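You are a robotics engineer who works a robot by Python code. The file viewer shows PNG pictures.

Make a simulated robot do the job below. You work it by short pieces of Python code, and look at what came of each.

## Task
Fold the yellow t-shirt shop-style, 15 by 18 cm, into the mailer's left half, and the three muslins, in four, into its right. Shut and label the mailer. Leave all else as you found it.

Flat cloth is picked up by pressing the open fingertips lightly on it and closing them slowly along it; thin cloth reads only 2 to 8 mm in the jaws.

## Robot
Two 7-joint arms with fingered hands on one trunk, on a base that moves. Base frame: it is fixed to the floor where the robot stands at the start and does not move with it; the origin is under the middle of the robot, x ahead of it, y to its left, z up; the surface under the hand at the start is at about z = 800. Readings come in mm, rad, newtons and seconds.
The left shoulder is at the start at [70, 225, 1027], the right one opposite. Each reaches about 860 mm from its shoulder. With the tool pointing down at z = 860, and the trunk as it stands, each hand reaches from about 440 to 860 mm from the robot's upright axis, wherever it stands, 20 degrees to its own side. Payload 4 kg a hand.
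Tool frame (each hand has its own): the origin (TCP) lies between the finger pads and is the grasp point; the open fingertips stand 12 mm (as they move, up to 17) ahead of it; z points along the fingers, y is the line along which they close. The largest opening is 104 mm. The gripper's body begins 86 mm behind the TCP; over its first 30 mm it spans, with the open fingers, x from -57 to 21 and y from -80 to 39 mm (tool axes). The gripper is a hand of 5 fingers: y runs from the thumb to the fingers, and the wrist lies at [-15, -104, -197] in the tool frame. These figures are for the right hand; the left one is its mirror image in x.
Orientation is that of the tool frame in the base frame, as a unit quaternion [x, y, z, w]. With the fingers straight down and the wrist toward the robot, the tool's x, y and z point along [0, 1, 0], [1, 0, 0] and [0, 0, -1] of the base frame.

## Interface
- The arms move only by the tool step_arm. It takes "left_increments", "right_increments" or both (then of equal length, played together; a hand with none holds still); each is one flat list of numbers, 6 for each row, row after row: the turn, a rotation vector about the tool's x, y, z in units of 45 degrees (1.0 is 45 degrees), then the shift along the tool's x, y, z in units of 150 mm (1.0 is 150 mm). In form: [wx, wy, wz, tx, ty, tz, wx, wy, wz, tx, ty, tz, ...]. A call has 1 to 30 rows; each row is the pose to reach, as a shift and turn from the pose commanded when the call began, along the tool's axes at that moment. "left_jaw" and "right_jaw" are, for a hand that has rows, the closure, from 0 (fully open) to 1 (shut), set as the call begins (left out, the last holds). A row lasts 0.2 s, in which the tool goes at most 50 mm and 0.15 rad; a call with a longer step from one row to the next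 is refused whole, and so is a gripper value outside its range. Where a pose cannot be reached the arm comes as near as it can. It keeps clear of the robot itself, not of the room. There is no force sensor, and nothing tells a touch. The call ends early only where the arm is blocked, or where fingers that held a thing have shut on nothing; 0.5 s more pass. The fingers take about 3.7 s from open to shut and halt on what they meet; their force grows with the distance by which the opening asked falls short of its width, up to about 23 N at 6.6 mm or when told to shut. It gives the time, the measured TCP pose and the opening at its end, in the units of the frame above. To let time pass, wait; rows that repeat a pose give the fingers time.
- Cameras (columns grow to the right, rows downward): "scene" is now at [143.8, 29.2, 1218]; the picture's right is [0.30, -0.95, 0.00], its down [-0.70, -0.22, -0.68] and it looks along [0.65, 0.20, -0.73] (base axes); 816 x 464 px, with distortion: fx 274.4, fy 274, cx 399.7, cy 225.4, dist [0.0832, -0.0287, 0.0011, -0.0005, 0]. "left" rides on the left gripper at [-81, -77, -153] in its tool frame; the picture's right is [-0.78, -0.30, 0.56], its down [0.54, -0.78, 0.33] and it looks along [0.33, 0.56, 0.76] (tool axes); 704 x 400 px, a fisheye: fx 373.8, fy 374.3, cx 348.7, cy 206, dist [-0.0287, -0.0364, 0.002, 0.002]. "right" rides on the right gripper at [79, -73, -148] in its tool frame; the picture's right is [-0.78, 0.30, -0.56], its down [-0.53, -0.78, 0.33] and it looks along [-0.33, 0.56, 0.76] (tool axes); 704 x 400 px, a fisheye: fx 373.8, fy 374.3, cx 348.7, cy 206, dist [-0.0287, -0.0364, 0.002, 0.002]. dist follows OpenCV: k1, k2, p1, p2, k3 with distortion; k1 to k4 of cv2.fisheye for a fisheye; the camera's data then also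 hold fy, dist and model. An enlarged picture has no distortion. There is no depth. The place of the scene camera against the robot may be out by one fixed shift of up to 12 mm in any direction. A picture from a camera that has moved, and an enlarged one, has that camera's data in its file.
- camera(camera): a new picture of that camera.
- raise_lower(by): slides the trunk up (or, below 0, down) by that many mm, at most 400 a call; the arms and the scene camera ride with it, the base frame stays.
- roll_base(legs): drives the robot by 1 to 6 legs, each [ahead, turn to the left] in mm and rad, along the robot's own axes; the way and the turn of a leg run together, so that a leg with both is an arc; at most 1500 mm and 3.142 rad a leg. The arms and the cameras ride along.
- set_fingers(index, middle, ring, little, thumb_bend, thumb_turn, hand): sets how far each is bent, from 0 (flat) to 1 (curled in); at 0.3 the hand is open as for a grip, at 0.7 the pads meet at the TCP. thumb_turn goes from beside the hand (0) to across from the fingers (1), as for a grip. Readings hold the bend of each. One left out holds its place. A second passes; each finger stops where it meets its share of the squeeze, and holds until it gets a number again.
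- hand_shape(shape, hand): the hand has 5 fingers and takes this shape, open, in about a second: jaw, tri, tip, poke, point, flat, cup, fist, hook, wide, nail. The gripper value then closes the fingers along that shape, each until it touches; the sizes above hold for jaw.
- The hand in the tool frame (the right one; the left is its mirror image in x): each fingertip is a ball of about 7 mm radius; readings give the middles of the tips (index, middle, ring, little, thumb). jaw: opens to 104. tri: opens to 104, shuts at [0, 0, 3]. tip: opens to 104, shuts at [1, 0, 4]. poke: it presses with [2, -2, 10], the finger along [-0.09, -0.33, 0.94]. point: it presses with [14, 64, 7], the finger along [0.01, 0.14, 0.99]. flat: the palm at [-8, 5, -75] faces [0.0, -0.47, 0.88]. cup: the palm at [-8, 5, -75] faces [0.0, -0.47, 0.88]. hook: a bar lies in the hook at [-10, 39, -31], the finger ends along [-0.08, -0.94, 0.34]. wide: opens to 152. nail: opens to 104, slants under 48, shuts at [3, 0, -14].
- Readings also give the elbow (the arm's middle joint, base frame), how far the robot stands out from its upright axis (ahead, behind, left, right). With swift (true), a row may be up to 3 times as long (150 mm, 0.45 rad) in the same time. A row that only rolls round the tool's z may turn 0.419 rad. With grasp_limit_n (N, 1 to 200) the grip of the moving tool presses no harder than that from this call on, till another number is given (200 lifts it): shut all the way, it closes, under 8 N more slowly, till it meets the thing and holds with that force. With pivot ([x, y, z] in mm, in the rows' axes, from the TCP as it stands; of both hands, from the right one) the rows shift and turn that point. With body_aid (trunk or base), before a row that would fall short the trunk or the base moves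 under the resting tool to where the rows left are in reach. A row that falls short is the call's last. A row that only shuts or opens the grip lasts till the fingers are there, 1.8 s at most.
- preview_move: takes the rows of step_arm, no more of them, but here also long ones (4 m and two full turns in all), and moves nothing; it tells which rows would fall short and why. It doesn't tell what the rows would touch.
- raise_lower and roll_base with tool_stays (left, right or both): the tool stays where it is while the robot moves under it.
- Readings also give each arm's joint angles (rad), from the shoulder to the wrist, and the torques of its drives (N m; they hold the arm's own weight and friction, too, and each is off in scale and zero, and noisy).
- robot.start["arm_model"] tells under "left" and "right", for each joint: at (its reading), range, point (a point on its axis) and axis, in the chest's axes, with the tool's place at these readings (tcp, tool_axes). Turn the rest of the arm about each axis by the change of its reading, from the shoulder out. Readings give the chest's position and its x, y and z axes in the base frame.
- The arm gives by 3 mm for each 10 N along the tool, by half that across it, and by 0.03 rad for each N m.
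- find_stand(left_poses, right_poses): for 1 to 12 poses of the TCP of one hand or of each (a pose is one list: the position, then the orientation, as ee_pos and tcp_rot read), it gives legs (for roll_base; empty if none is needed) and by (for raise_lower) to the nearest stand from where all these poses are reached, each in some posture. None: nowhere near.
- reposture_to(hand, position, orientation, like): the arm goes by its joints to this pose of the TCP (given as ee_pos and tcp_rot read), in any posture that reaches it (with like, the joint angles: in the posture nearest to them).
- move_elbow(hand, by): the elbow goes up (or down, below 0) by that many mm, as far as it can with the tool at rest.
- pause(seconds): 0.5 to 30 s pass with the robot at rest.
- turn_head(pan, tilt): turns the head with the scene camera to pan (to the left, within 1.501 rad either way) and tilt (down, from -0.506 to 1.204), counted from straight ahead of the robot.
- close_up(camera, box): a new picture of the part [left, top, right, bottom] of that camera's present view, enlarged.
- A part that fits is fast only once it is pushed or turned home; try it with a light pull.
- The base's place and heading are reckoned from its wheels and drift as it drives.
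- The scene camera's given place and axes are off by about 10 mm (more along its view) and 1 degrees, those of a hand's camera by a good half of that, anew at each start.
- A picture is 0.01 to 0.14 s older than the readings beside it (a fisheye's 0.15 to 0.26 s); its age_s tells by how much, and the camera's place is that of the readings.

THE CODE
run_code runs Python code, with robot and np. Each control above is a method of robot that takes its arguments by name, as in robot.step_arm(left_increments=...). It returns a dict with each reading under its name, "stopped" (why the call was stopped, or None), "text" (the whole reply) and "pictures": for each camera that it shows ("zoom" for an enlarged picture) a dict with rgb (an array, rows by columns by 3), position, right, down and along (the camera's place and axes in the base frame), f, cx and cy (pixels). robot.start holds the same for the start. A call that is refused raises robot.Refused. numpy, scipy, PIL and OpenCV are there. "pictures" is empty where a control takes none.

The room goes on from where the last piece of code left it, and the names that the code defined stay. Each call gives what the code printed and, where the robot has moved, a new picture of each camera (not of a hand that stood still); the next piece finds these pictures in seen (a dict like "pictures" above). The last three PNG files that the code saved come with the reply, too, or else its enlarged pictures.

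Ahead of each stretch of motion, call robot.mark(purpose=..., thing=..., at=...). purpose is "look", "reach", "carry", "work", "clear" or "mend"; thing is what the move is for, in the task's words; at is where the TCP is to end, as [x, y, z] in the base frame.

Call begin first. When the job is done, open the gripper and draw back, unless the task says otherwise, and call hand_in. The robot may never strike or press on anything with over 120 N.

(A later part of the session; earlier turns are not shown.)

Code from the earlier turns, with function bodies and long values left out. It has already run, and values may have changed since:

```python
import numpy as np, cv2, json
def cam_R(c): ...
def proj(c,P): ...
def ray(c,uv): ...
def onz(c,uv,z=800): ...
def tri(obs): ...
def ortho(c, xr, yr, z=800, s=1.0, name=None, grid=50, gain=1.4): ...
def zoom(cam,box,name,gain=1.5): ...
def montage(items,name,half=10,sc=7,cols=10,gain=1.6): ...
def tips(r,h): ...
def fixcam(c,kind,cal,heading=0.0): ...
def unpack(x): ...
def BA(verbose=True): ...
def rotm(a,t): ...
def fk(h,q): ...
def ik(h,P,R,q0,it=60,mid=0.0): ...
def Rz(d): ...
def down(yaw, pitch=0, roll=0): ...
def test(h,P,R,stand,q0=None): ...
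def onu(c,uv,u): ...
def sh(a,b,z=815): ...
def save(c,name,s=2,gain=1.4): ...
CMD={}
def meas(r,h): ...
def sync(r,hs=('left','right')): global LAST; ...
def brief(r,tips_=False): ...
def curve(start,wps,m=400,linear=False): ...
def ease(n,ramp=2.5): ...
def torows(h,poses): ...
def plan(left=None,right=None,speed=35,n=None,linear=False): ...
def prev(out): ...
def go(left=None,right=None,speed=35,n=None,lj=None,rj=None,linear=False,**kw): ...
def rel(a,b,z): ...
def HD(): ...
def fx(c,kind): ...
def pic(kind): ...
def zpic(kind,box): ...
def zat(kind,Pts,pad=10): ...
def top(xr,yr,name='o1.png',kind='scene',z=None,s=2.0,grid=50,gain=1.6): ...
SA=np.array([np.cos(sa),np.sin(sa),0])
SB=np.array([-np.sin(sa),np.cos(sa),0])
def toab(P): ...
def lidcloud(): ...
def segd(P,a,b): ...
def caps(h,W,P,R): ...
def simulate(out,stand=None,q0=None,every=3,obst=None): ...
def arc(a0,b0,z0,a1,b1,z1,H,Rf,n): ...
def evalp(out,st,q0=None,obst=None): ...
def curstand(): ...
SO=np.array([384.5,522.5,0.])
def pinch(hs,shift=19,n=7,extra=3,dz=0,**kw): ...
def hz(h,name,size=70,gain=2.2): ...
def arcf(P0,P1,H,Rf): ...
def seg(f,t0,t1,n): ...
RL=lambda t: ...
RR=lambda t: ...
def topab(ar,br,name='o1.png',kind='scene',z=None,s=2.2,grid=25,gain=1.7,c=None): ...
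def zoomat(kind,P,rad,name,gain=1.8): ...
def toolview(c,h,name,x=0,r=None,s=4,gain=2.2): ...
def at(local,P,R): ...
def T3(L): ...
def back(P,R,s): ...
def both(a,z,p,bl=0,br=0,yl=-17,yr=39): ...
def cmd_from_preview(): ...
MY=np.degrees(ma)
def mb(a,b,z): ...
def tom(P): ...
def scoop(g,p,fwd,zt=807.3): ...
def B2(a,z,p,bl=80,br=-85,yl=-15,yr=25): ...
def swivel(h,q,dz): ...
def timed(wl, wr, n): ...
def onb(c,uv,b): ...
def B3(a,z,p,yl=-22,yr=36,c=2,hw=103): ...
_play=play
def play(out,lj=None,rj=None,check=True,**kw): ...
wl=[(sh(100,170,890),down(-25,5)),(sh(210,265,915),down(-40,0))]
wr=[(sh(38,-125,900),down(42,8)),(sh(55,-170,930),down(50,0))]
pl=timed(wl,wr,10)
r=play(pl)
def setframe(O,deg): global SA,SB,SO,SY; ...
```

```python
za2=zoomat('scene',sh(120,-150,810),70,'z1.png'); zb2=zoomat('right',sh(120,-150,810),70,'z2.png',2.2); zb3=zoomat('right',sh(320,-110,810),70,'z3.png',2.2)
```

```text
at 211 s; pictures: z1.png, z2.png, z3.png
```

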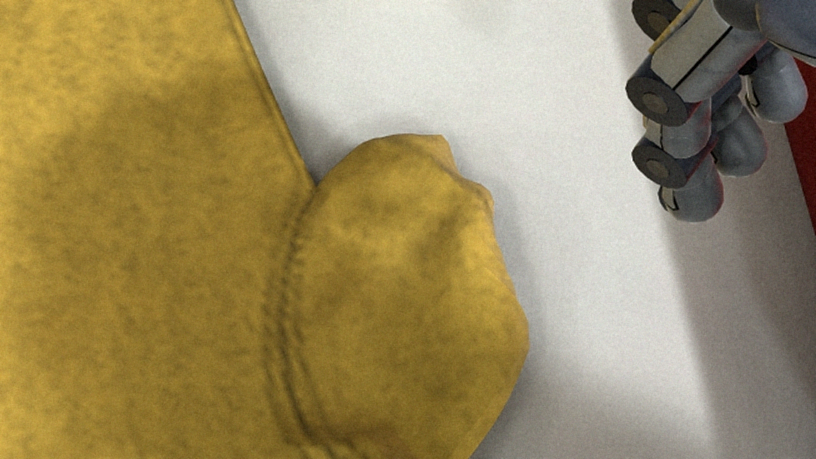

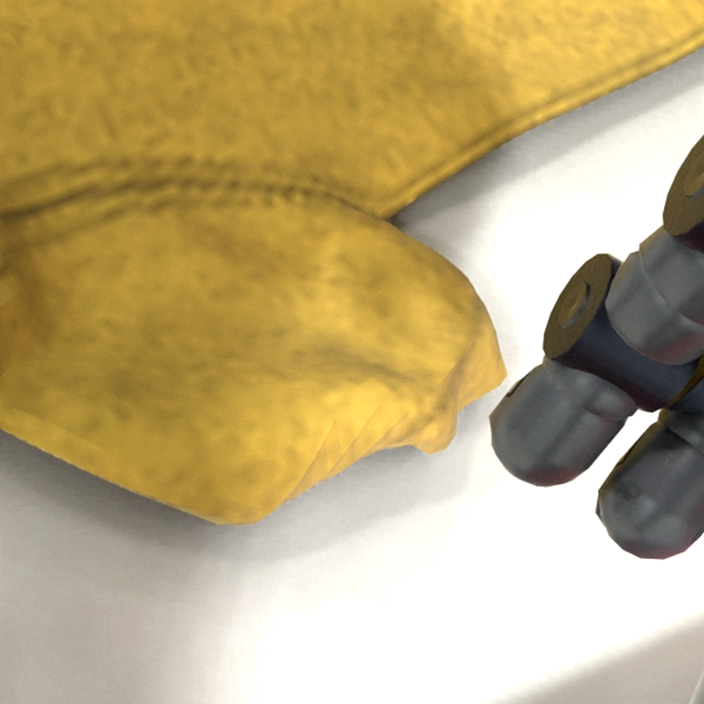

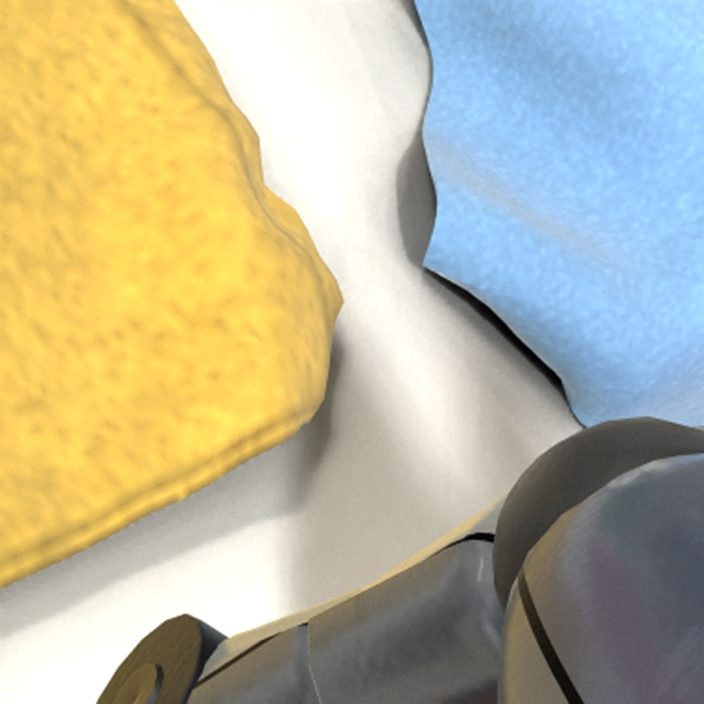

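```python
RLa=down(SY-85,5); RRa=down(SY+88,5)
PLa=sh(126,154,813.5); PRa=sh(100,-163,814)
wl=[(sh(150,175,870),down(-58,3)),(PLa+[0,0,25],RLa),(PLa+[0,0,5],RLa)]
wr=[(sh(80,-168,880),down(88,3)),(PRa+[0,0,32],RRa),(PRa+[0,0,5],RRa)]
pl=timed(wl,wr,13); res,arms,q=evalp(pl,curstand()); print(res,arms)
print(evalp({'left':[(sh(120,80,870),RLa),(sh(112,0,826),down(SY-92,10)),(sh(112,-45,832),down(SY-92,18))],'right':[(PRa,RRa)]*3},curstand(),q0=q)[:2])
robot.mark(purpose='mend', thing='yellow t-shirt', at=[float(v) for v in PLa])
r=play(pl,show=False)
r=go(left=[(PLa+[0,0,-1],RLa)],right=[(PRa+[0,0,-1],RRa)],n=3)
hz('left','z1.png',90); hz('right','z2.png',90);
```

```text
{'left': [0, (0.39, 4), (72, 'fore-cab')], 'right': [0, (0.29, 4), (31, 'wrist-lid')]} (219, 'palm-palm')
({'left': [0, (0.39, 4), (122, 'upper-cab')], 'right': [0, (0.89, 5), (31, 'wrist-lid')]}, (35, 'palm-palm'))
t=215.2 stopped=None base=[43.5, 528.0, -0.046] chest z=1236.2
 left: [441.2 720.2 814. ] err [-0.3  0.   1.5] rot err 0.4 w=30.1 q=[ 0.37  1.18 -0.98  2.01  1.37 -0.6  -0.59] elbow=[204.0, 1045.0, 1107.0]
 right: [510.9 409.9 814.1] err [-0.6  0.   1.1] rot err 0.4 w=29.7 q=[ 1.22  0.65 -1.77  1.44  2.15 -0.89 -1.48] elbow=[356.0, 106.0, 1137.0]
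  >> left joints allow a turn about the tool's z of: [3.665, -2.618] | right joints allow a turn about the tool's z of: [0.524, -2.094]
at 215 s; pictures: scene, right, left, z1.png, z2.png
```

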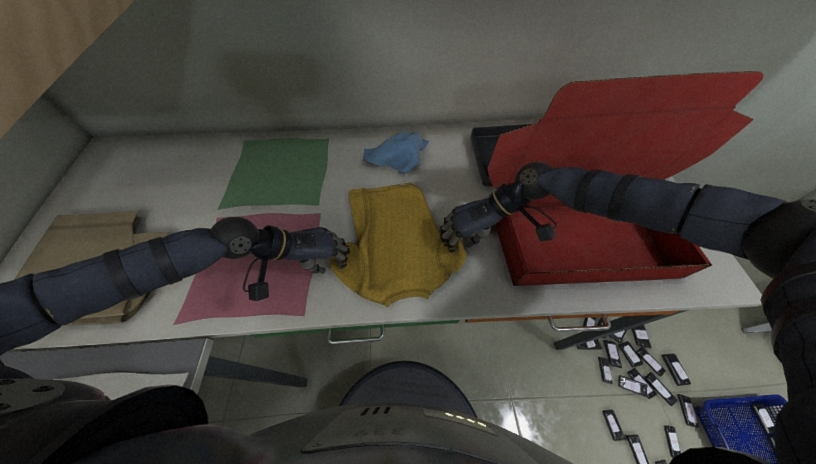

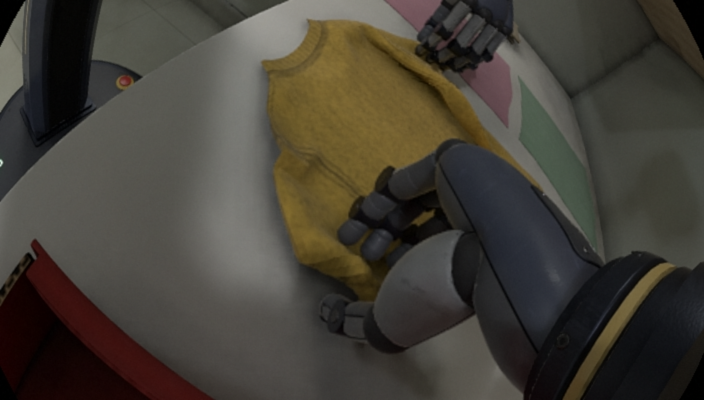

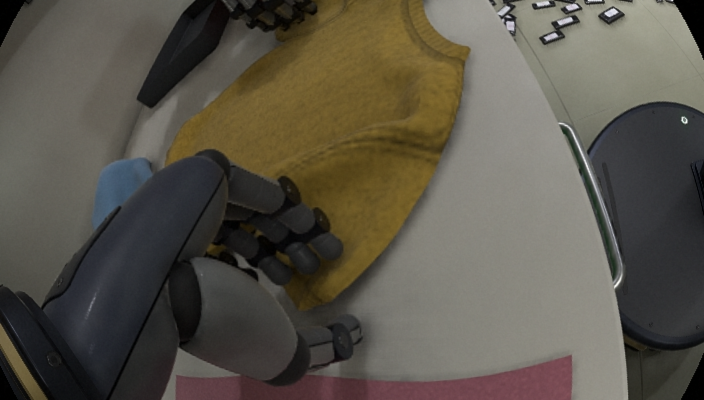

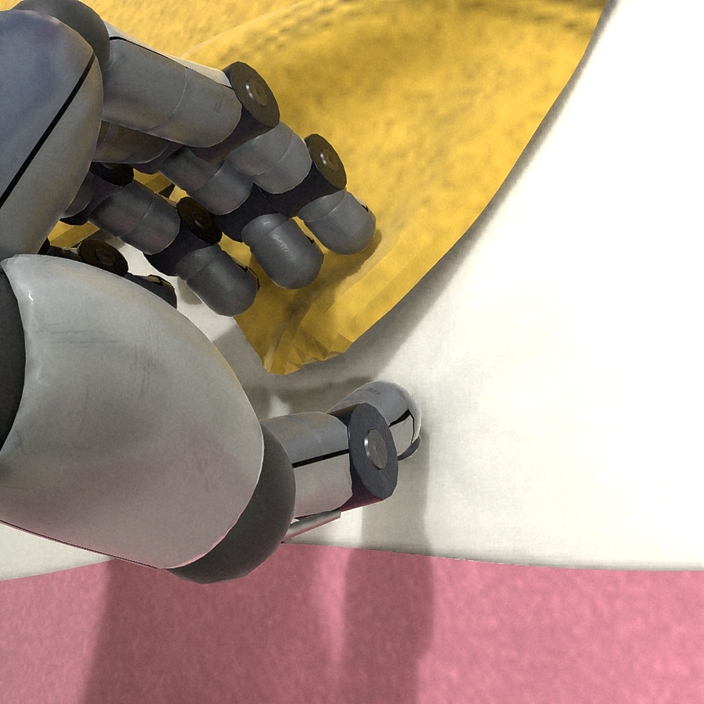

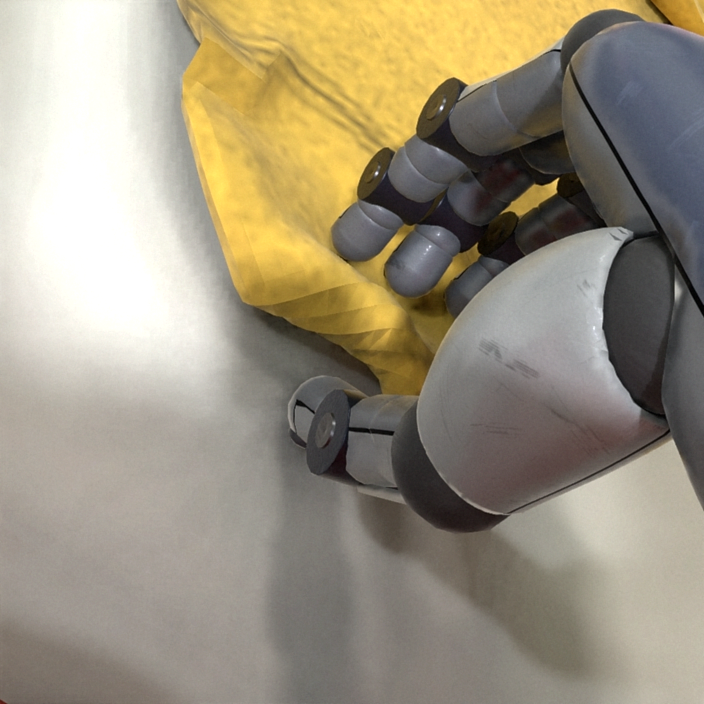

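```python
robot.mark(purpose='work', thing='yellow t-shirt', at=[float(v) for v in sh(112,2,826)])
r=pinch(('left','right'),shift={'left':-14,'right':-16},n=5,extra=2)
r=go(left=[(sh(125,125,850),RLa),(sh(120,80,878),down(SY-88,8)),(sh(114,28,858),down(SY-90,10)),(sh(112,2,827),down(SY-92,12))],n=15,tips_=True)
topab((-25,400),(-200,200));
```

```text
t=217.1 stopped=None base=[43.5, 528.0, -0.046] chest z=1236.1
 left: [446.1 707.3 813.7] err [-0.7  0.1  1.2] rot err 0.3 w=0.0 q=[ 0.39  1.13 -0.98  2.01  1.31 -0.62 -0.54] elbow=[211.0, 1039.0, 1097.0]
    tips [[-7.6, 2.7, 4.0], [9.7, 1.0, 3.3], [28.4, 0.5, 0.0], [42.7, 1.8, -12.8], [0.8, -10.4, 3.7]] bend [0.7, 0.72, 0.72, 0.72, 0.7, 1.0]
 right: [506.7 425.5 814.5] err [-0.5  0.2  1.5] rot err 0.2 w=0.0 q=[ 1.22  0.63 -1.78  1.46  2.13 -0.86 -1.43] elbow=[360.0, 111.0, 1136.0]
    tips [[3.5, 2.1, 4.0], [-10.7, -0.1, 3.0], [-28.4, -1.6, 0.3], [-43.4, 1.5, -11.6], [-0.5, -10.9, 3.9]] bend [0.69, 0.71, 0.72, 0.72, 0.7, 1.0]
  >> left joints allow a turn about the tool's z of: [3.665, -2.618] | right joints allow a turn about the tool's z of: [0.524, -2.094]
t=221.0 stopped=None base=[43.5, 528.0, -0.046] chest z=1235.9
 left: [473.2 570.9 827. ] err [-0.4 -0.   0. ] rot err 0.2 w=0.0 q=[ 0.53  0.78 -1.06  1.91  1.19 -0.71 -0.47] elbow=[272.0, 965.0, 1030.0]
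    tips [[-6.5, 2.7, 3.4], [10.3, 1.6, 4.4], [28.4, 0.5, 0.0], [42.7, 1.8, -12.8], [1.0, -9.4, 2.7]] bend [0.7, 0.71, 0.72, 0.72, 0.7, 1.0]
 right: [507.3 425.7 814.7] err [0.1 0.4 1.7] rot err 0.4 w=0.0 q=[ 1.22  0.63 -1.77  1.46  2.13 -0.86 -1.43] elbow=[360.0, 111.0, 1136.0]
    tips [[5.8, 4.5, 5.0], [-8.1, 0.9, 3.9], [-28.4, -1.6, 0.3], [-43.4, 1.5, -11.6], [1.4, -10.0, 3.6]] bend [0.69, 0.71, 0.72, 0.72, 0.7, 1.0]
  >> left joints allow a turn about the tool's z of: [3.316, -2.269]
at 221 s; pictures: scene, right, left, o1.png
```

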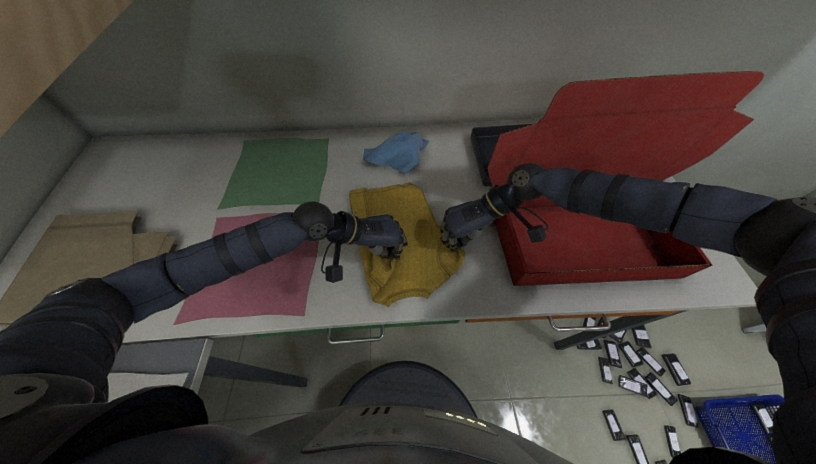

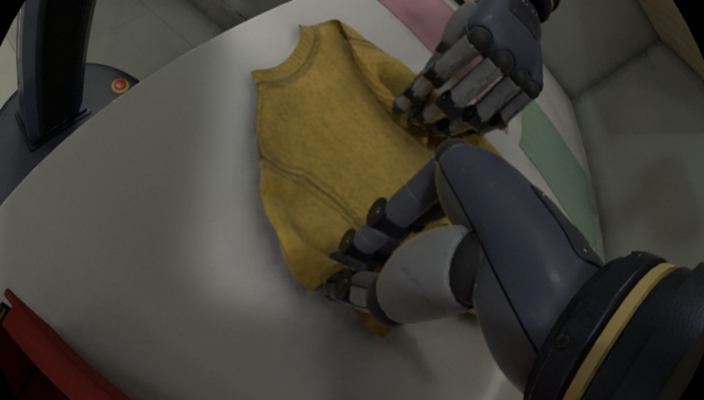

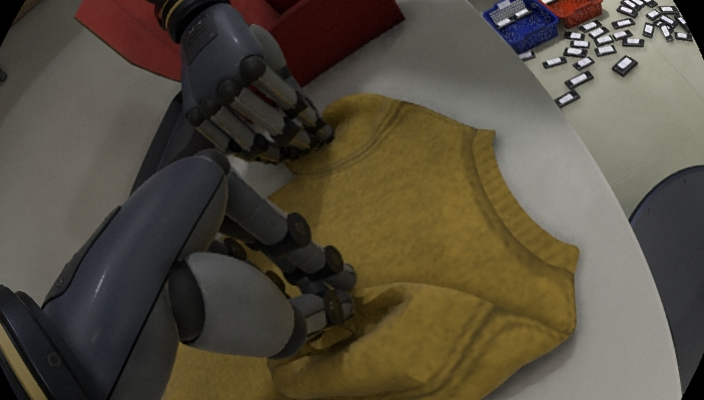

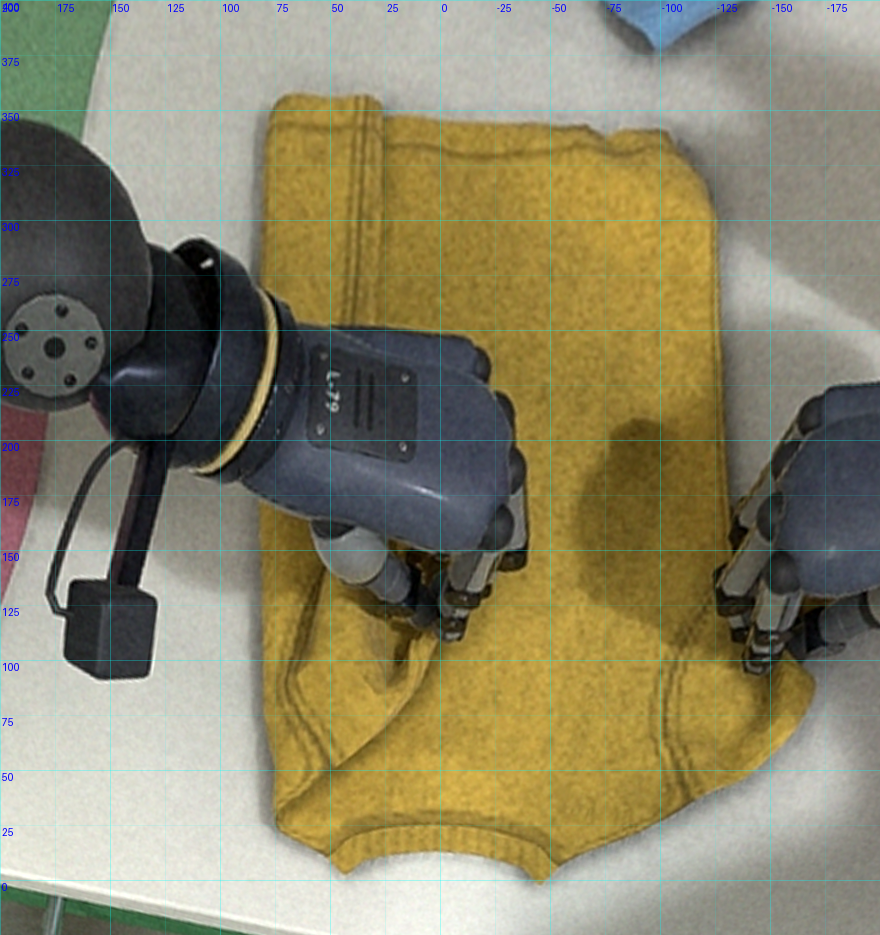

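```python
robot.mark(purpose='clear', thing='yellow t-shirt', at=[float(v) for v in sh(125,-45,870)])
r=go(left=[(sh(112,-8,828),down(SY-92,16))],n=3,show=False)
r=go(left=[(sh(116,-52,832),down(SY-92,22))],n=7,lj=0.72,show=False)
RLb=down(SY-88,-5); PLb=sh(300,-125,813)
robot.mark(purpose='reach', thing='yellow t-shirt', at=[float(v) for v in PLb])
pl=plan(left=[(sh(125,-52,865),down(SY-92,18)),(sh(240,-70,875),down(SY-90,5)),(PLb+[0,3,35],RLb),(PLb+[0,0,7],RLb)],speed=26)
print(evalp({'left':pl['left'],'right':[CMD['right']]*len(pl['left'])},curstand())[:2])
r=play(pl)
topab((-25,400),(-200,200)); hz('left','z1.png',90);
```

```text
({'left': [0, (0.52, 2), (93, 'upper-cab')], 'right': [0, (0.75, 5), (33, 'wrist-lid')]}, (16, 'fing-palm'))
t=226.8 stopped=None base=[43.5, 528.0, -0.046] chest z=1235.9
 left: [689.3 505.6 819.5] err [-1.7 -0.4 -0.5] rot err 0.3 w=31.1 q=[ 1.03  0.12 -1.09  0.78  1.29 -1.01 -0.75] elbow=[417.0, 758.0, 1074.0]
 right: [507.3 425.7 814.7] err [0.1 0.4 1.7] rot err 0.4 w=0.0 q=[ 1.22  0.63 -1.77  1.46  2.13 -0.86 -1.43] elbow=[360.0, 111.0, 1136.0]
  >> left joints allow a turn about the tool's z of: [0.349, -2.094]
at 227 s; pictures: scene, left, o1.png, z1.png
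```

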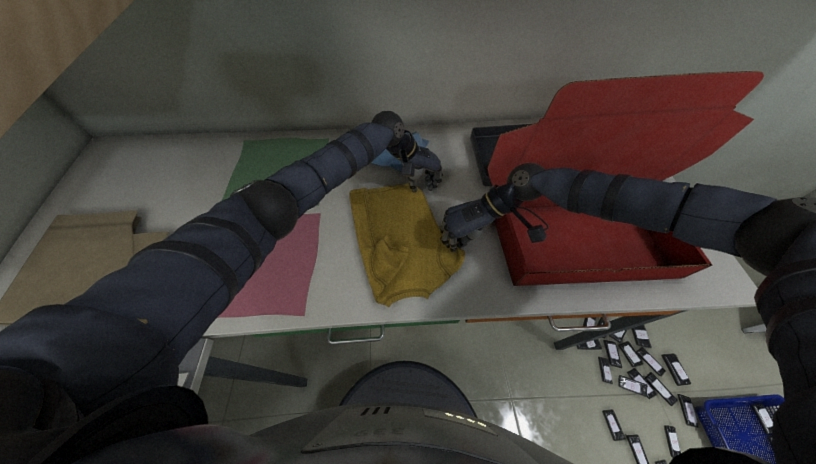

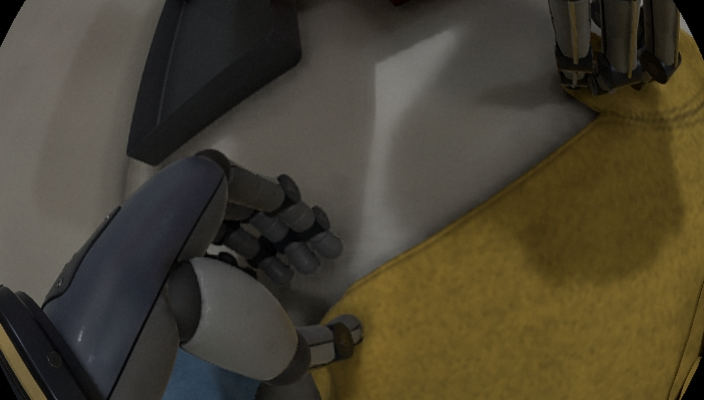

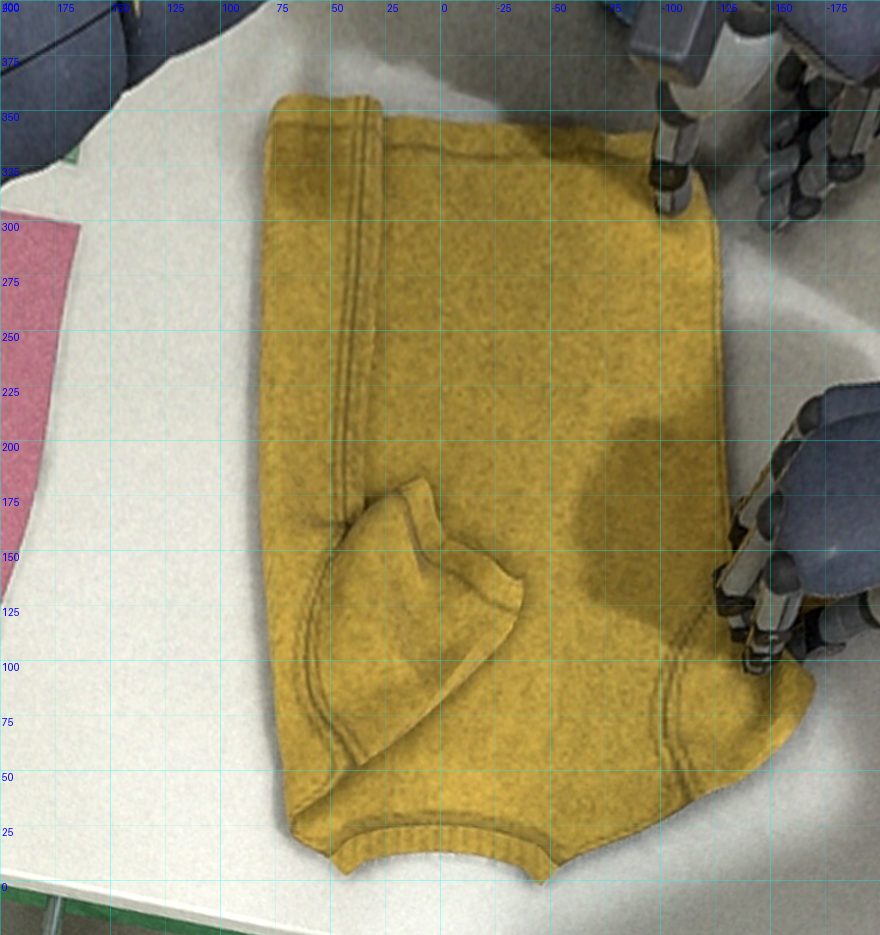

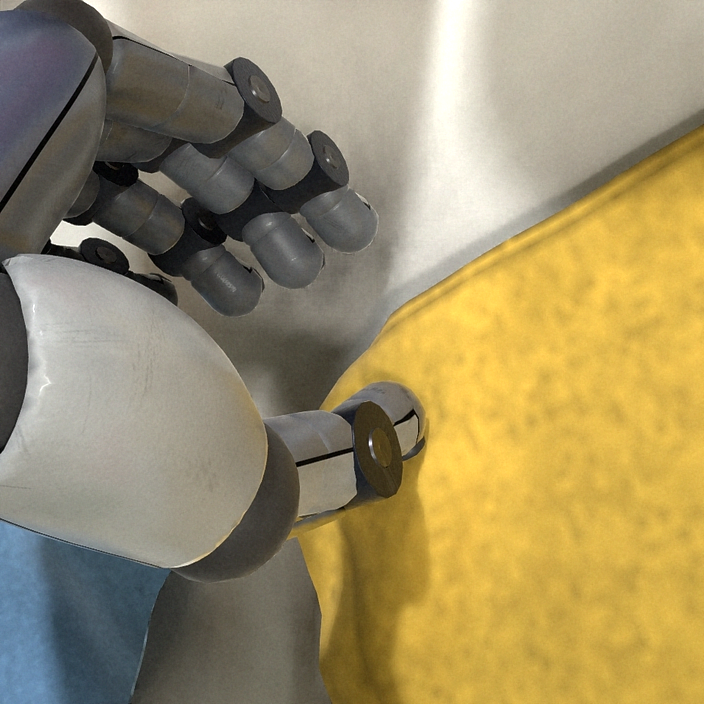

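```python
def scoopF(g,p,bth,a=290,zf=807.4):
    R=down(SY-88,p); T=sh(a,bth,zf+2*g*np.sin(np.radians(-p))); return at([0,-g,3.8],T,R)
r=go(left=[scoopF(23,-18,-103)],n=3,show=False)
robot.mark(purpose='work', thing='yellow t-shirt', at=[float(v) for v in sh(105,-14,828)])
r=play({'left':[scoopF(23+(8-23)*t,-18-8*t,-103) for t in [.17,.36,.55,.74,.9,1,1]]},lj=1,tips_=True)
hz('left','z1.png',90)
print(toab(CMD['left'][0]),CMD['left'][0][2],toab(CMD['right'][0]))
fL=arcf(CMD['left'][0],sh(290,-36,822),24,lambda t:down(SY-88,-26+42*t))
fR=arcf(CMD['right'][0],sh(104,-12,828),48,lambda t:down(SY+88-5*t,5+8*t))
pl={'left':seg(fL,0,1,16),'right':seg(fR,0,1,16)}; print(evalp(pl,curstand())[:2])
r=play(pl,tips_=True)
topab((-25,400),(-200,200)); hz('left','z2.png',110);
```

```text
t=229.7 stopped=None base=[43.5, 528.0, -0.046] chest z=1236.0
 left: [677.6 515.  815.1] err [-0.2 -0.6  0.8] rot err 0.4 w=0.0 q=[ 1.2  -0.13 -1.37  0.39  1.32 -1.18 -0.7 ] elbow=[429.0, 673.0, 1121.0]
    tips [[-5.3, 4.9, 4.8], [10.1, 0.5, 5.2], [28.6, 0.7, 0.8], [43.2, 1.8, -11.5], [-0.4, -8.1, 5.6]] bend [0.68, 0.71, 0.72, 0.72, 0.7, 1.0]
 right: [507.1 425.7 814.7] err [-0.1  0.4  1.7] rot err 0.4 w=0.0 q=[ 1.22  0.63 -1.77  1.46  2.13 -0.86 -1.43] elbow=[360.0, 111.0, 1136.0]
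    tips [[5.8, 4.5, 5.0], [-8.1, 0.9, 3.9], [-28.4, -1.6, 0.3], [-43.4, 1.5, -11.6], [1.4, -10.0, 3.6]] bend [0.69, 0.71, 0.72, 0.72, 0.7, 1.0]
  >> left joints allow a turn about the tool's z of: [0.0, -1.571]
[ 290.309 -111.851] 814.3223865502495 [ 100.558 -147.01 ]
({'left': [0, (0.29, 2), (84, 'upper-cab')], 'right': [0, (0.75, 5), (33, 'wrist-lid')]}, (55, 'cam-palm'))
t=233.3 stopped=None base=[43.5, 528.0, -0.046] chest z=1236.0
 left: [653.4 587.7 821.5] err [-1.4 -0.2 -0.5] rot err 0.2 w=0.0 q=[ 0.79  0.52 -0.99  1.2   1.68 -0.79 -1.03] elbow=[351.0, 890.0, 1036.0]
    tips [[-6.3, 6.3, 4.7], [11.2, 0.0, 2.2], [28.6, 0.7, 0.8], [43.2, 1.8, -11.5], [-1.0, -7.5, 3.2]] bend [0.66, 0.72, 0.72, 0.72, 0.7, 1.0]
 right: [469.8 554.9 828.1] err [-0.3 -0.3  0.1] rot err 0.3 w=0.0 q=[ 1.19  0.46 -1.8   1.56  2.07 -0.59 -1.17] elbow=[383.0, 159.0, 1119.0]
    tips [[5.8, 4.5, 5.0], [-8.3, 0.9, 4.9], [-28.4, -1.6, 0.3], [-43.4, 1.5, -11.6], [1.4, -10.0, 3.6]] bend [0.69, 0.71, 0.72, 0.72, 0.7, 1.0]
  >> left joints allow a turn about the tool's z of: [1.047, -0.349] | right joints allow a turn about the tool's z of: [0.524, -2.443]
at 233 s; pictures: scene, right, left, z1.png, o1.png, z2.png
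```

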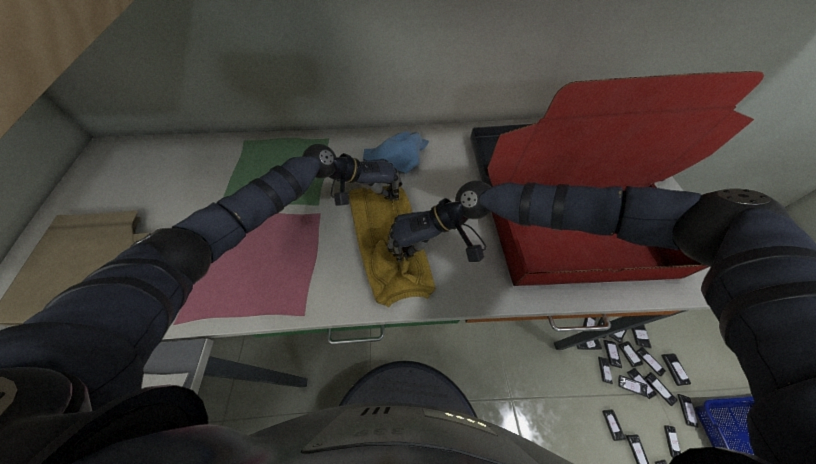

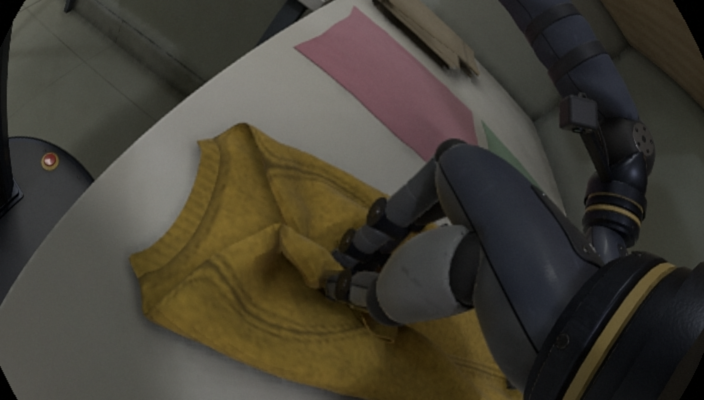

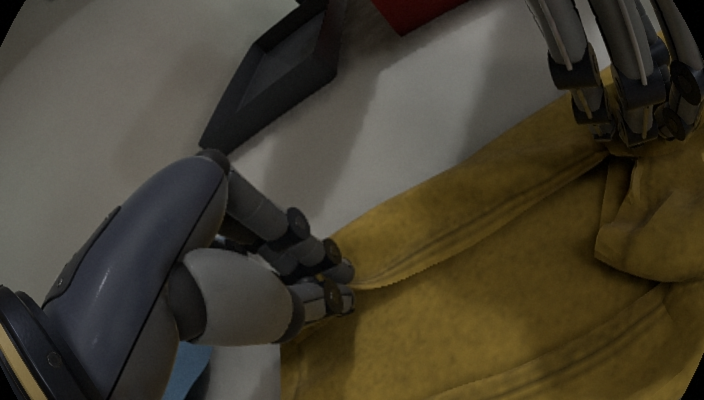

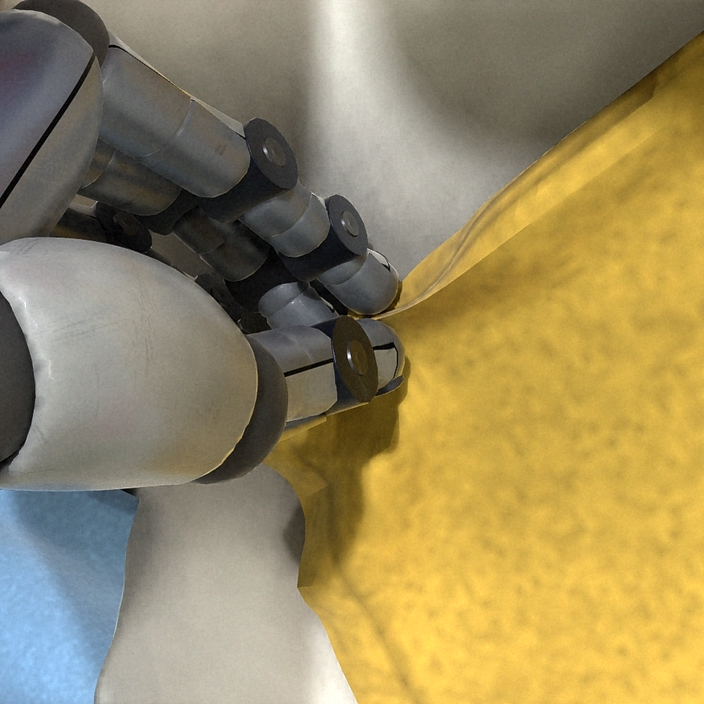

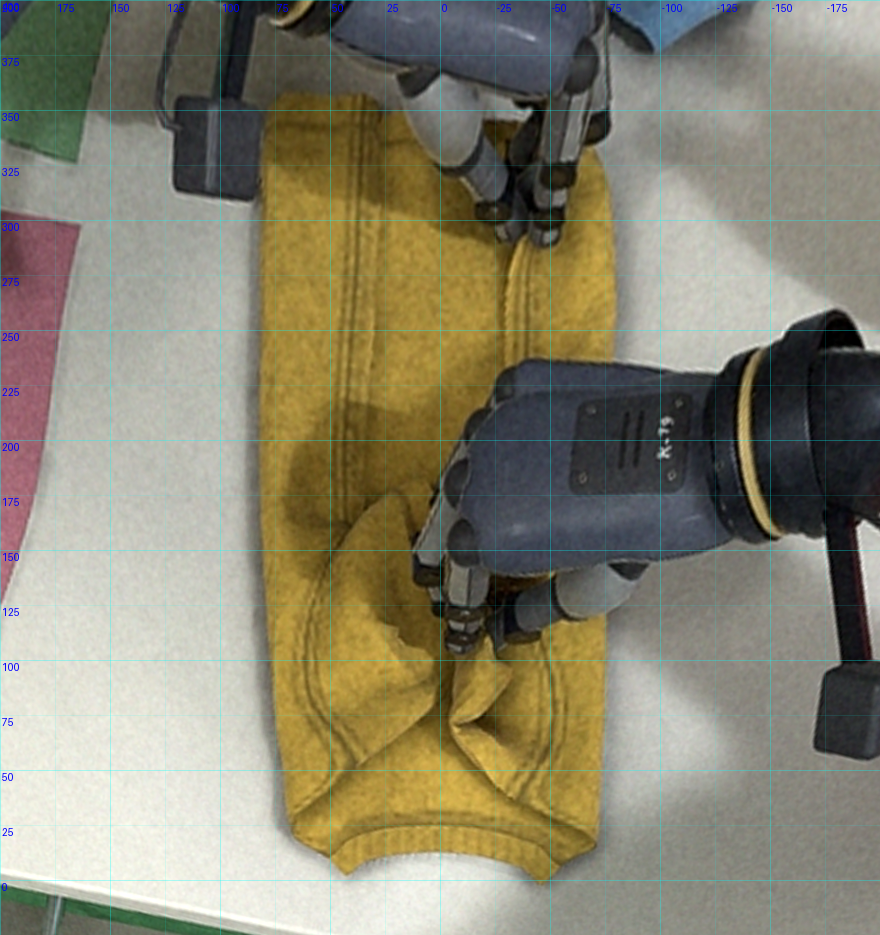

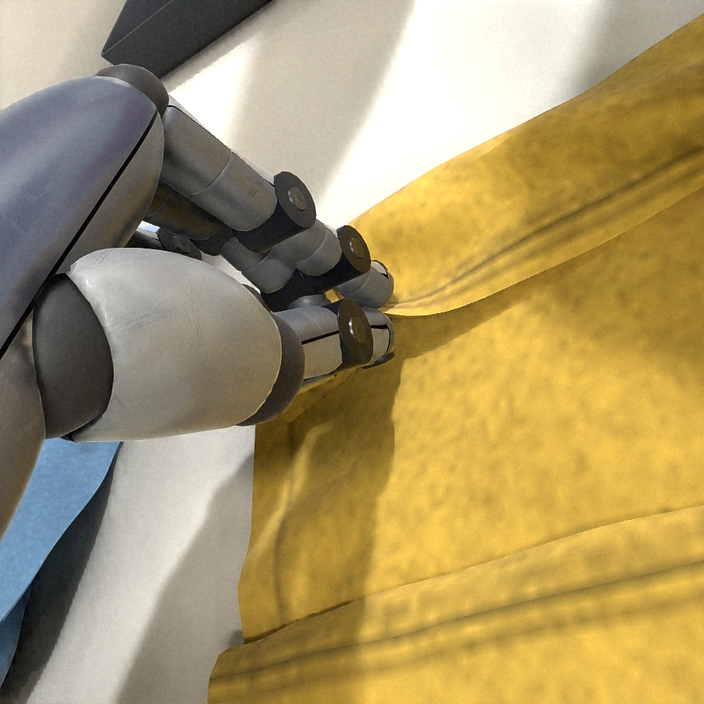

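```python
r=go(left=[(sh(290,-17,821),down(SY-88,18))],right=[(sh(104,-3,828),down(SY+83,14))],n=5)
topab((-25,400),(-150,150));
```

```text
t=234.6 stopped=None base=[43.5, 527.9, -0.046] chest z=1236.0
 left: [648.6 605.4 820.7] err [-0.5 -0.6 -0.3] rot err 0.4 w=0.0 q=[ 0.74  0.56 -0.95  1.22  1.73 -0.8  -1.1 ] elbow=[339.0, 903.0, 1032.0]
 right: [467.6 563.4 828. ] err [ 0.2 -0.4  0. ] rot err 0.3 w=0.0 q=[ 1.18  0.45 -1.78  1.56  2.07 -0.58 -1.17] elbow=[383.0, 163.1, 1114.0]
  >> left joints allow a turn about the tool's z of: [1.222, -0.349] | right joints allow a turn about the tool's z of: [0.349, -2.443]
at 235 s; pictures: scene, right, left, o1.png
```

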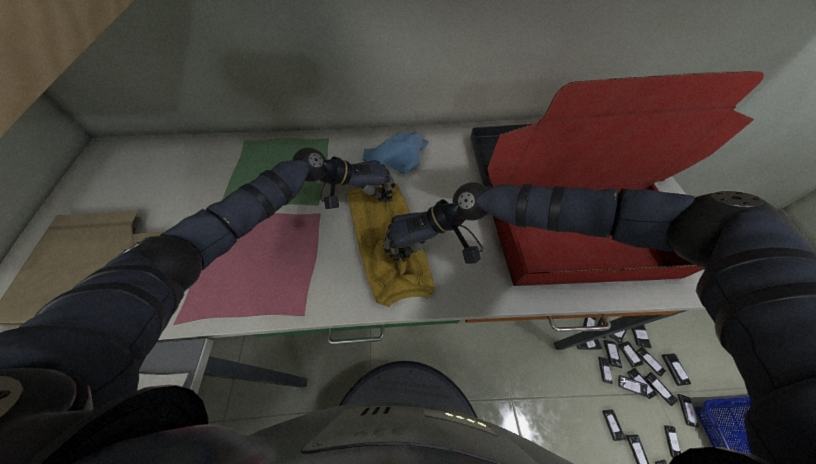

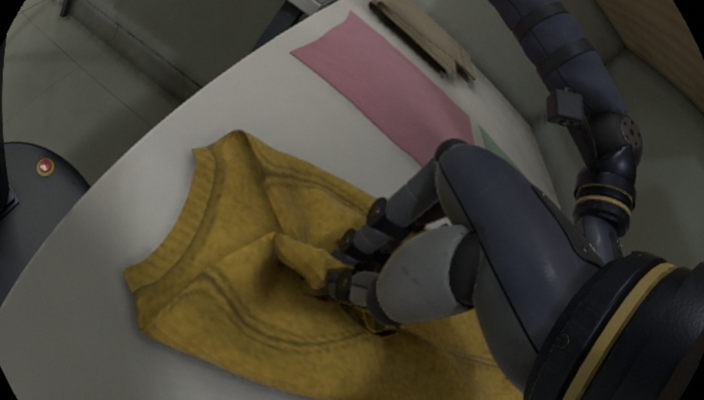

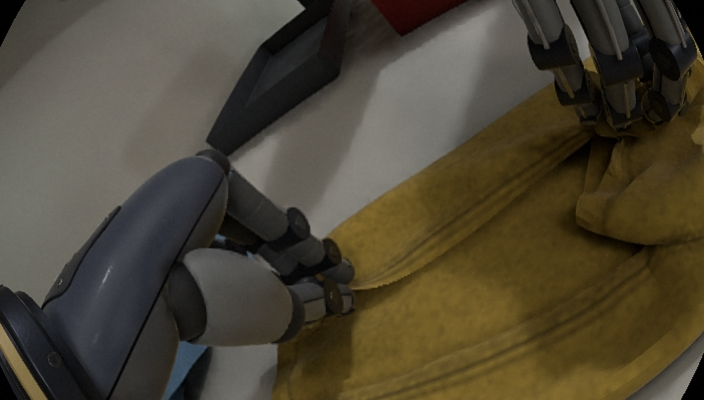

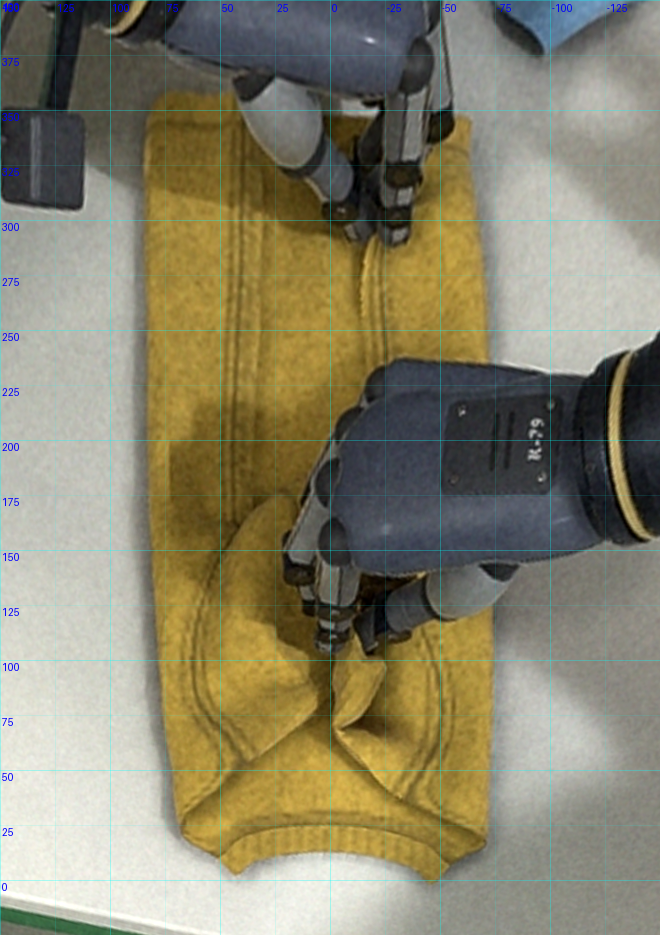

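```python
robot.mark(purpose='clear', thing='yellow t-shirt', at=[float(v) for v in sh(60,-130,915)])
Rr=down(SY+80,24); THr=[0,-22,3]
r=go(right=[at(THr,sh(106,0,820),Rr),at(THr,sh(112,48,820),Rr)],n=9,rj=0.72,show=False)
wl=[(sh(291,0,826),down(SY-88,8)),(sh(292,12,848),down(SY-88,4)),(sh(240,130,905),down(SY-60,0))]
wr=[at(THr,sh(112,54,845),Rr),(sh(100,30,885),down(SY+70,15)),(sh(60,-130,915),down(SY+40,5))]
pl=timed(wl,wr,14); print(evalp(pl,curstand())[:2]); r=play(pl,lj=0.72)
topab((-25,400),(-150,150));
```

```text
({'left': [0, (0.56, 4), (80, 'upper-cab')], 'right': [0, (0.33, 4), (102, 'fore-lid')]}, (28, 'cam-palm'))
t=240.8 stopped=None base=[43.5, 527.9, -0.046] chest z=1236.3
 left: [557.5 731.  905.7] err [ 0.  -0.4  0.7] rot err 0.2 w=30.8 q=[ 0.82  1.09 -1.08  1.96  1.12 -0.87  0.12] elbow=[269.0, 1029.0, 1128.0]
 right: [462.7 429.  915. ] err [-0.7 -0.4  0. ] rot err 0.2 w=29.4 q=[ 0.74  0.88 -1.09  2.18  0.97 -0.96  0.13] elbow=[255.0, 51.0, 1078.0]
  >> left joints allow a turn about the tool's z of: [3.142, -2.618] | right joints allow a turn about the tool's z of: [1.396, -3.491]
at 241 s; pictures: scene, right, left, o1.png
```

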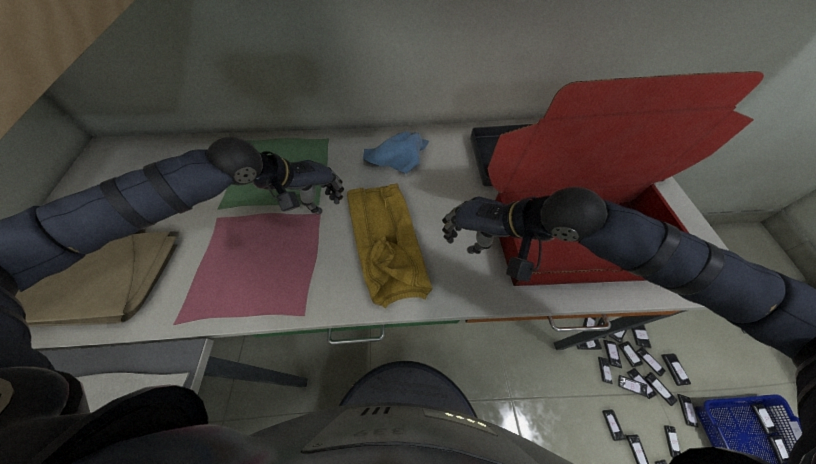

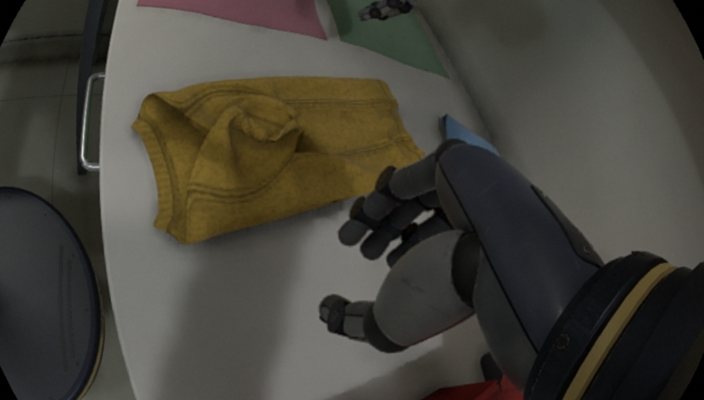

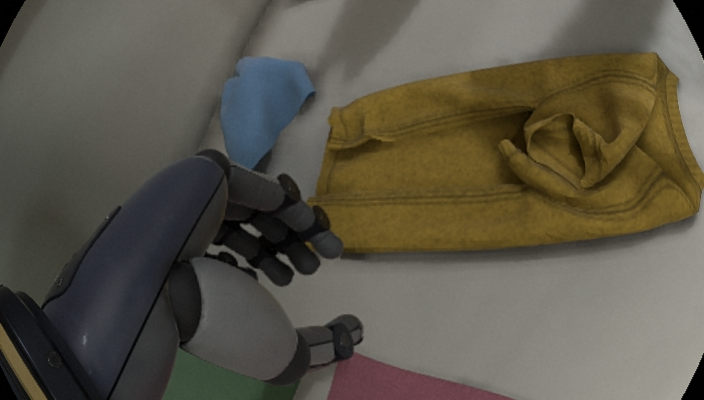

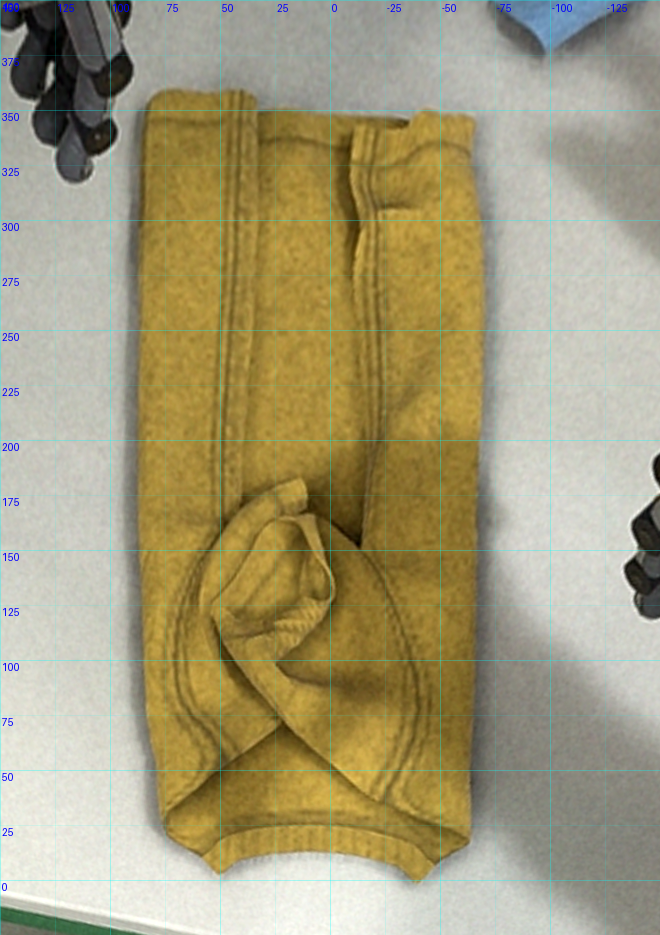

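```python
def scoopT(F,yaw,g,p,zt=807.4):
    # F: place (x,y) of the finger pads' middle; the thumb stays on the table
    R=down(yaw,p); return at([0,g,3.8],[F[0],F[1],zt+2*g*np.sin(np.radians(p))],R)
FLc=sh(46,60,0); FRc=sh(41,-47,0)
pre={'left':[scoopT(FLc,SY-32,23,12),scoopT(FLc,SY-32,8,20)],'right':[scoopT(FRc,SY+32,23,12),scoopT(FRc,SY+32,8,20)]}
def B4(a,z,p,y=30,dl=0,dr=0): return (sh(a,66+dl,z),down(SY-y,p)),(sh(a-5,-53+dr,z),down(SY+y,p))
w=[B4(60,880,12),B4(120,945,10),B4(200,965,12),B4(280,915,15),B4(338,830,15)]
simulate({'left':pre['left']+[x[0] for x in w],'right':pre['right']+[x[1] for x in w]},every=1)
def BM(a,b,z,p,rl=0,y=27,hw=58): return (mb(a,b+hw,z),down(MY-y,p,rl)),(mb(a,b-hw,z),down(MY+y,p,rl))
wp=[(scoopT(sh(215,66,0),SY-27,8,30),scoopT(sh(215,-50,0),SY+27,8,30)),B4(190,950,25),B4(150,1080,20)]
wm=[BM(110,70,1080,20),BM(135,70,980,25),BM(90,70,900,12),BM(45,70,832,-8)]
for st in [(43.5,528,-2.6,1236),(43.5,528,-15,1236),(43.5,528,-25,1236),(43.5,528,-35,1236),(43.5,528,-45,1236)]:
    print(st[2]); 
    for nm,w_ in (('pick',wp),('place',wm)): print('   ',nm,evalp({'left':[x[0] for x in w_],'right':[x[1] for x in w_]},st)[:2])
```

```text
0 | l e0 m0.17(q4) elb[163. 965. 987.] clr 175 upper-cab | r e0 m0.35(q4) elb[190.  86. 998.] clr 91 wrist-lid | arms 56 cam-cam
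 1 | l e0 m0.23(q4) elb[151. 965. 986.] clr 178 upper-cab | r e0 m0.40(q4) elb[172.  88. 991.] clr 83 wrist-lid | arms 59 cam-cam
 2 | l e0 m0.04(q4) elb[193. 957. 986.] clr 167 upper-cab | r e0 m0.28(q4) elb[ 233.  102. 1004.] clr 134 wrist-lid | arms 34 cam-cam
 3 | l e0 m0.03(q4) elb[ 250.  957. 1009.] clr 143 upper-cab | r e0 m0.37(q4) elb[ 303.  132. 1029.] clr 146 palm-lid | arms 29 cam-cam
 4 | l e0 m0.20(q4) elb[ 274.  968. 1035.] clr 123 fore-cab | r e0 m0.63(q4) elb[ 342.  166. 1045.] clr 99 wrist-lid | arms 34 cam-cam
 5 | l e0 m0.50(q4) elb[ 272.  965. 1030.] clr 127 upper-cab | r e0 m0.70(q2) elb[ 357.  208. 1040.] clr 57 wrist-lid | arms 41 cam-cam
 6 | l e0 m0.87(q4) elb[ 282.  939. 1012.] clr 132 upper-cab | r e0 m0.52(q2) elb[ 371.  268. 1039.] clr 38 fore-lid | arms 41 cam-cam
-2.6
    pick ({'left': [61, (0.02, 4), (14, 'fore-cab')], 'right': [0, (0.33, 4), (35, 'fore-lid')]}, (52, 'cam-cam'))
    place ({'left': [24, (0.02, 2), (18, 'palm-lid')], 'right': [0, (0.63, 5), (36, 'palm-lid')]}, (-31, 'cam-cam'))
-15
    pick ({'left': [193, (0.02, 4), (9, 'fore-cab')], 'right': [0, (0.52, 4), (42, 'fore-lid')]}, (52, 'cam-cam'))
    place ({'left': [0, (0.25, 2), (18, 'palm-lid')], 'right': [0, (0.8, 4), (36, 'palm-lid')]}, (-31, 'cam-cam'))
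-25
    pick ({'left': [369, (0.02, 4), (-46, 'fore-cab')], 'right': [0, (0.43, 2), (49, 'fore-lid')]}, (52, 'cam-cam'))
    place ({'left': [0, (0.17, 6), (18, 'palm-lid')], 'right': [0, (0.96, 4), (36, 'palm-lid')]}, (-31, 'cam-cam'))
-35
    pick ({'left': [403, (0.02, 2), (-40, 'upper-cab')], 'right': [0, (0.21, 2), (59, 'fore-lid')]}, (52, 'cam-cam'))
    place ({'left': [0, (0.07, 6), (18, 'palm-lid')], 'right': [0, (0.8, 2), (36, 'palm-lid')]}, (-31, 'cam-cam'))
-45
    pick ({'left': [277, (0.02, 2), (-31, 'upper-cab')], 'right': [37, (0.02, 2), (45, 'wrist-lid')]}, (52, 'cam-cam'))
    place ({'left': [0, (0.02, 6), (18, 'palm-lid')], 'right': [0, (0.51, 2), (36, 'palm-lid')]}, (-31, 'cam-cam'))
at 241 s; pictures: none, as the robot has not moved
```

```python
gl=scoopT(FLc,SY-30,23,8); gr=scoopT(FRc,SY+30,23,8)
wl=[(sh(110,95,885),down(SY-42,3)),(gl[0]+[5,3,35],gl[1]),(gl[0]+[0,0,5],gl[1])]
wr=[(gr[0]+[15,-20,70],down(SY+34,6)),(gr[0]+[0,0,30],gr[1]),(gr[0]+[0,0,5],gr[1])]
pl=timed(wl,wr,12); print(evalp(pl,curstand())[:2])
robot.mark(purpose='reach', thing='yellow t-shirt', at=[float(v) for v in gr[0]])
r=play(pl,show=False)
r=go(left=[gl],right=[gr],n=2)
hz('left','z1.png',90); hz('right','z2.png',90);
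```

```text
({'left': [0, (0.05, 4), (80, 'fore-cab')], 'right': [0, (0.23, 4), (101, 'wrist-lid')]}, (35, 'cam-cam'))
t=244.4 stopped=None base=[43.5, 528.0, -0.046] chest z=1236.8
 left: [369.3 611.4 815.5] err [-1.2 -0.2  1.1] rot err 0.4 w=30.8 q=[ 0.21  0.76 -1.3   2.35 -0.34 -1.37  1.26] elbow=[195.0, 962.0, 992.0]
 right: [404.3 485.8 815.5] err [-0.4  0.   1.1] rot err 0.4 w=29.7 q=[ 0.4   0.72 -1.19  2.17  0.29 -0.9   0.49] elbow=[208.0, 94.0, 999.0]
  >> left joints allow a turn about the tool's z of: [5.411, -1.571] | right joints allow a turn about the tool's z of: [1.92, -4.712]
at 244 s; pictures: scene, right, left, z1.png, z2.png
```

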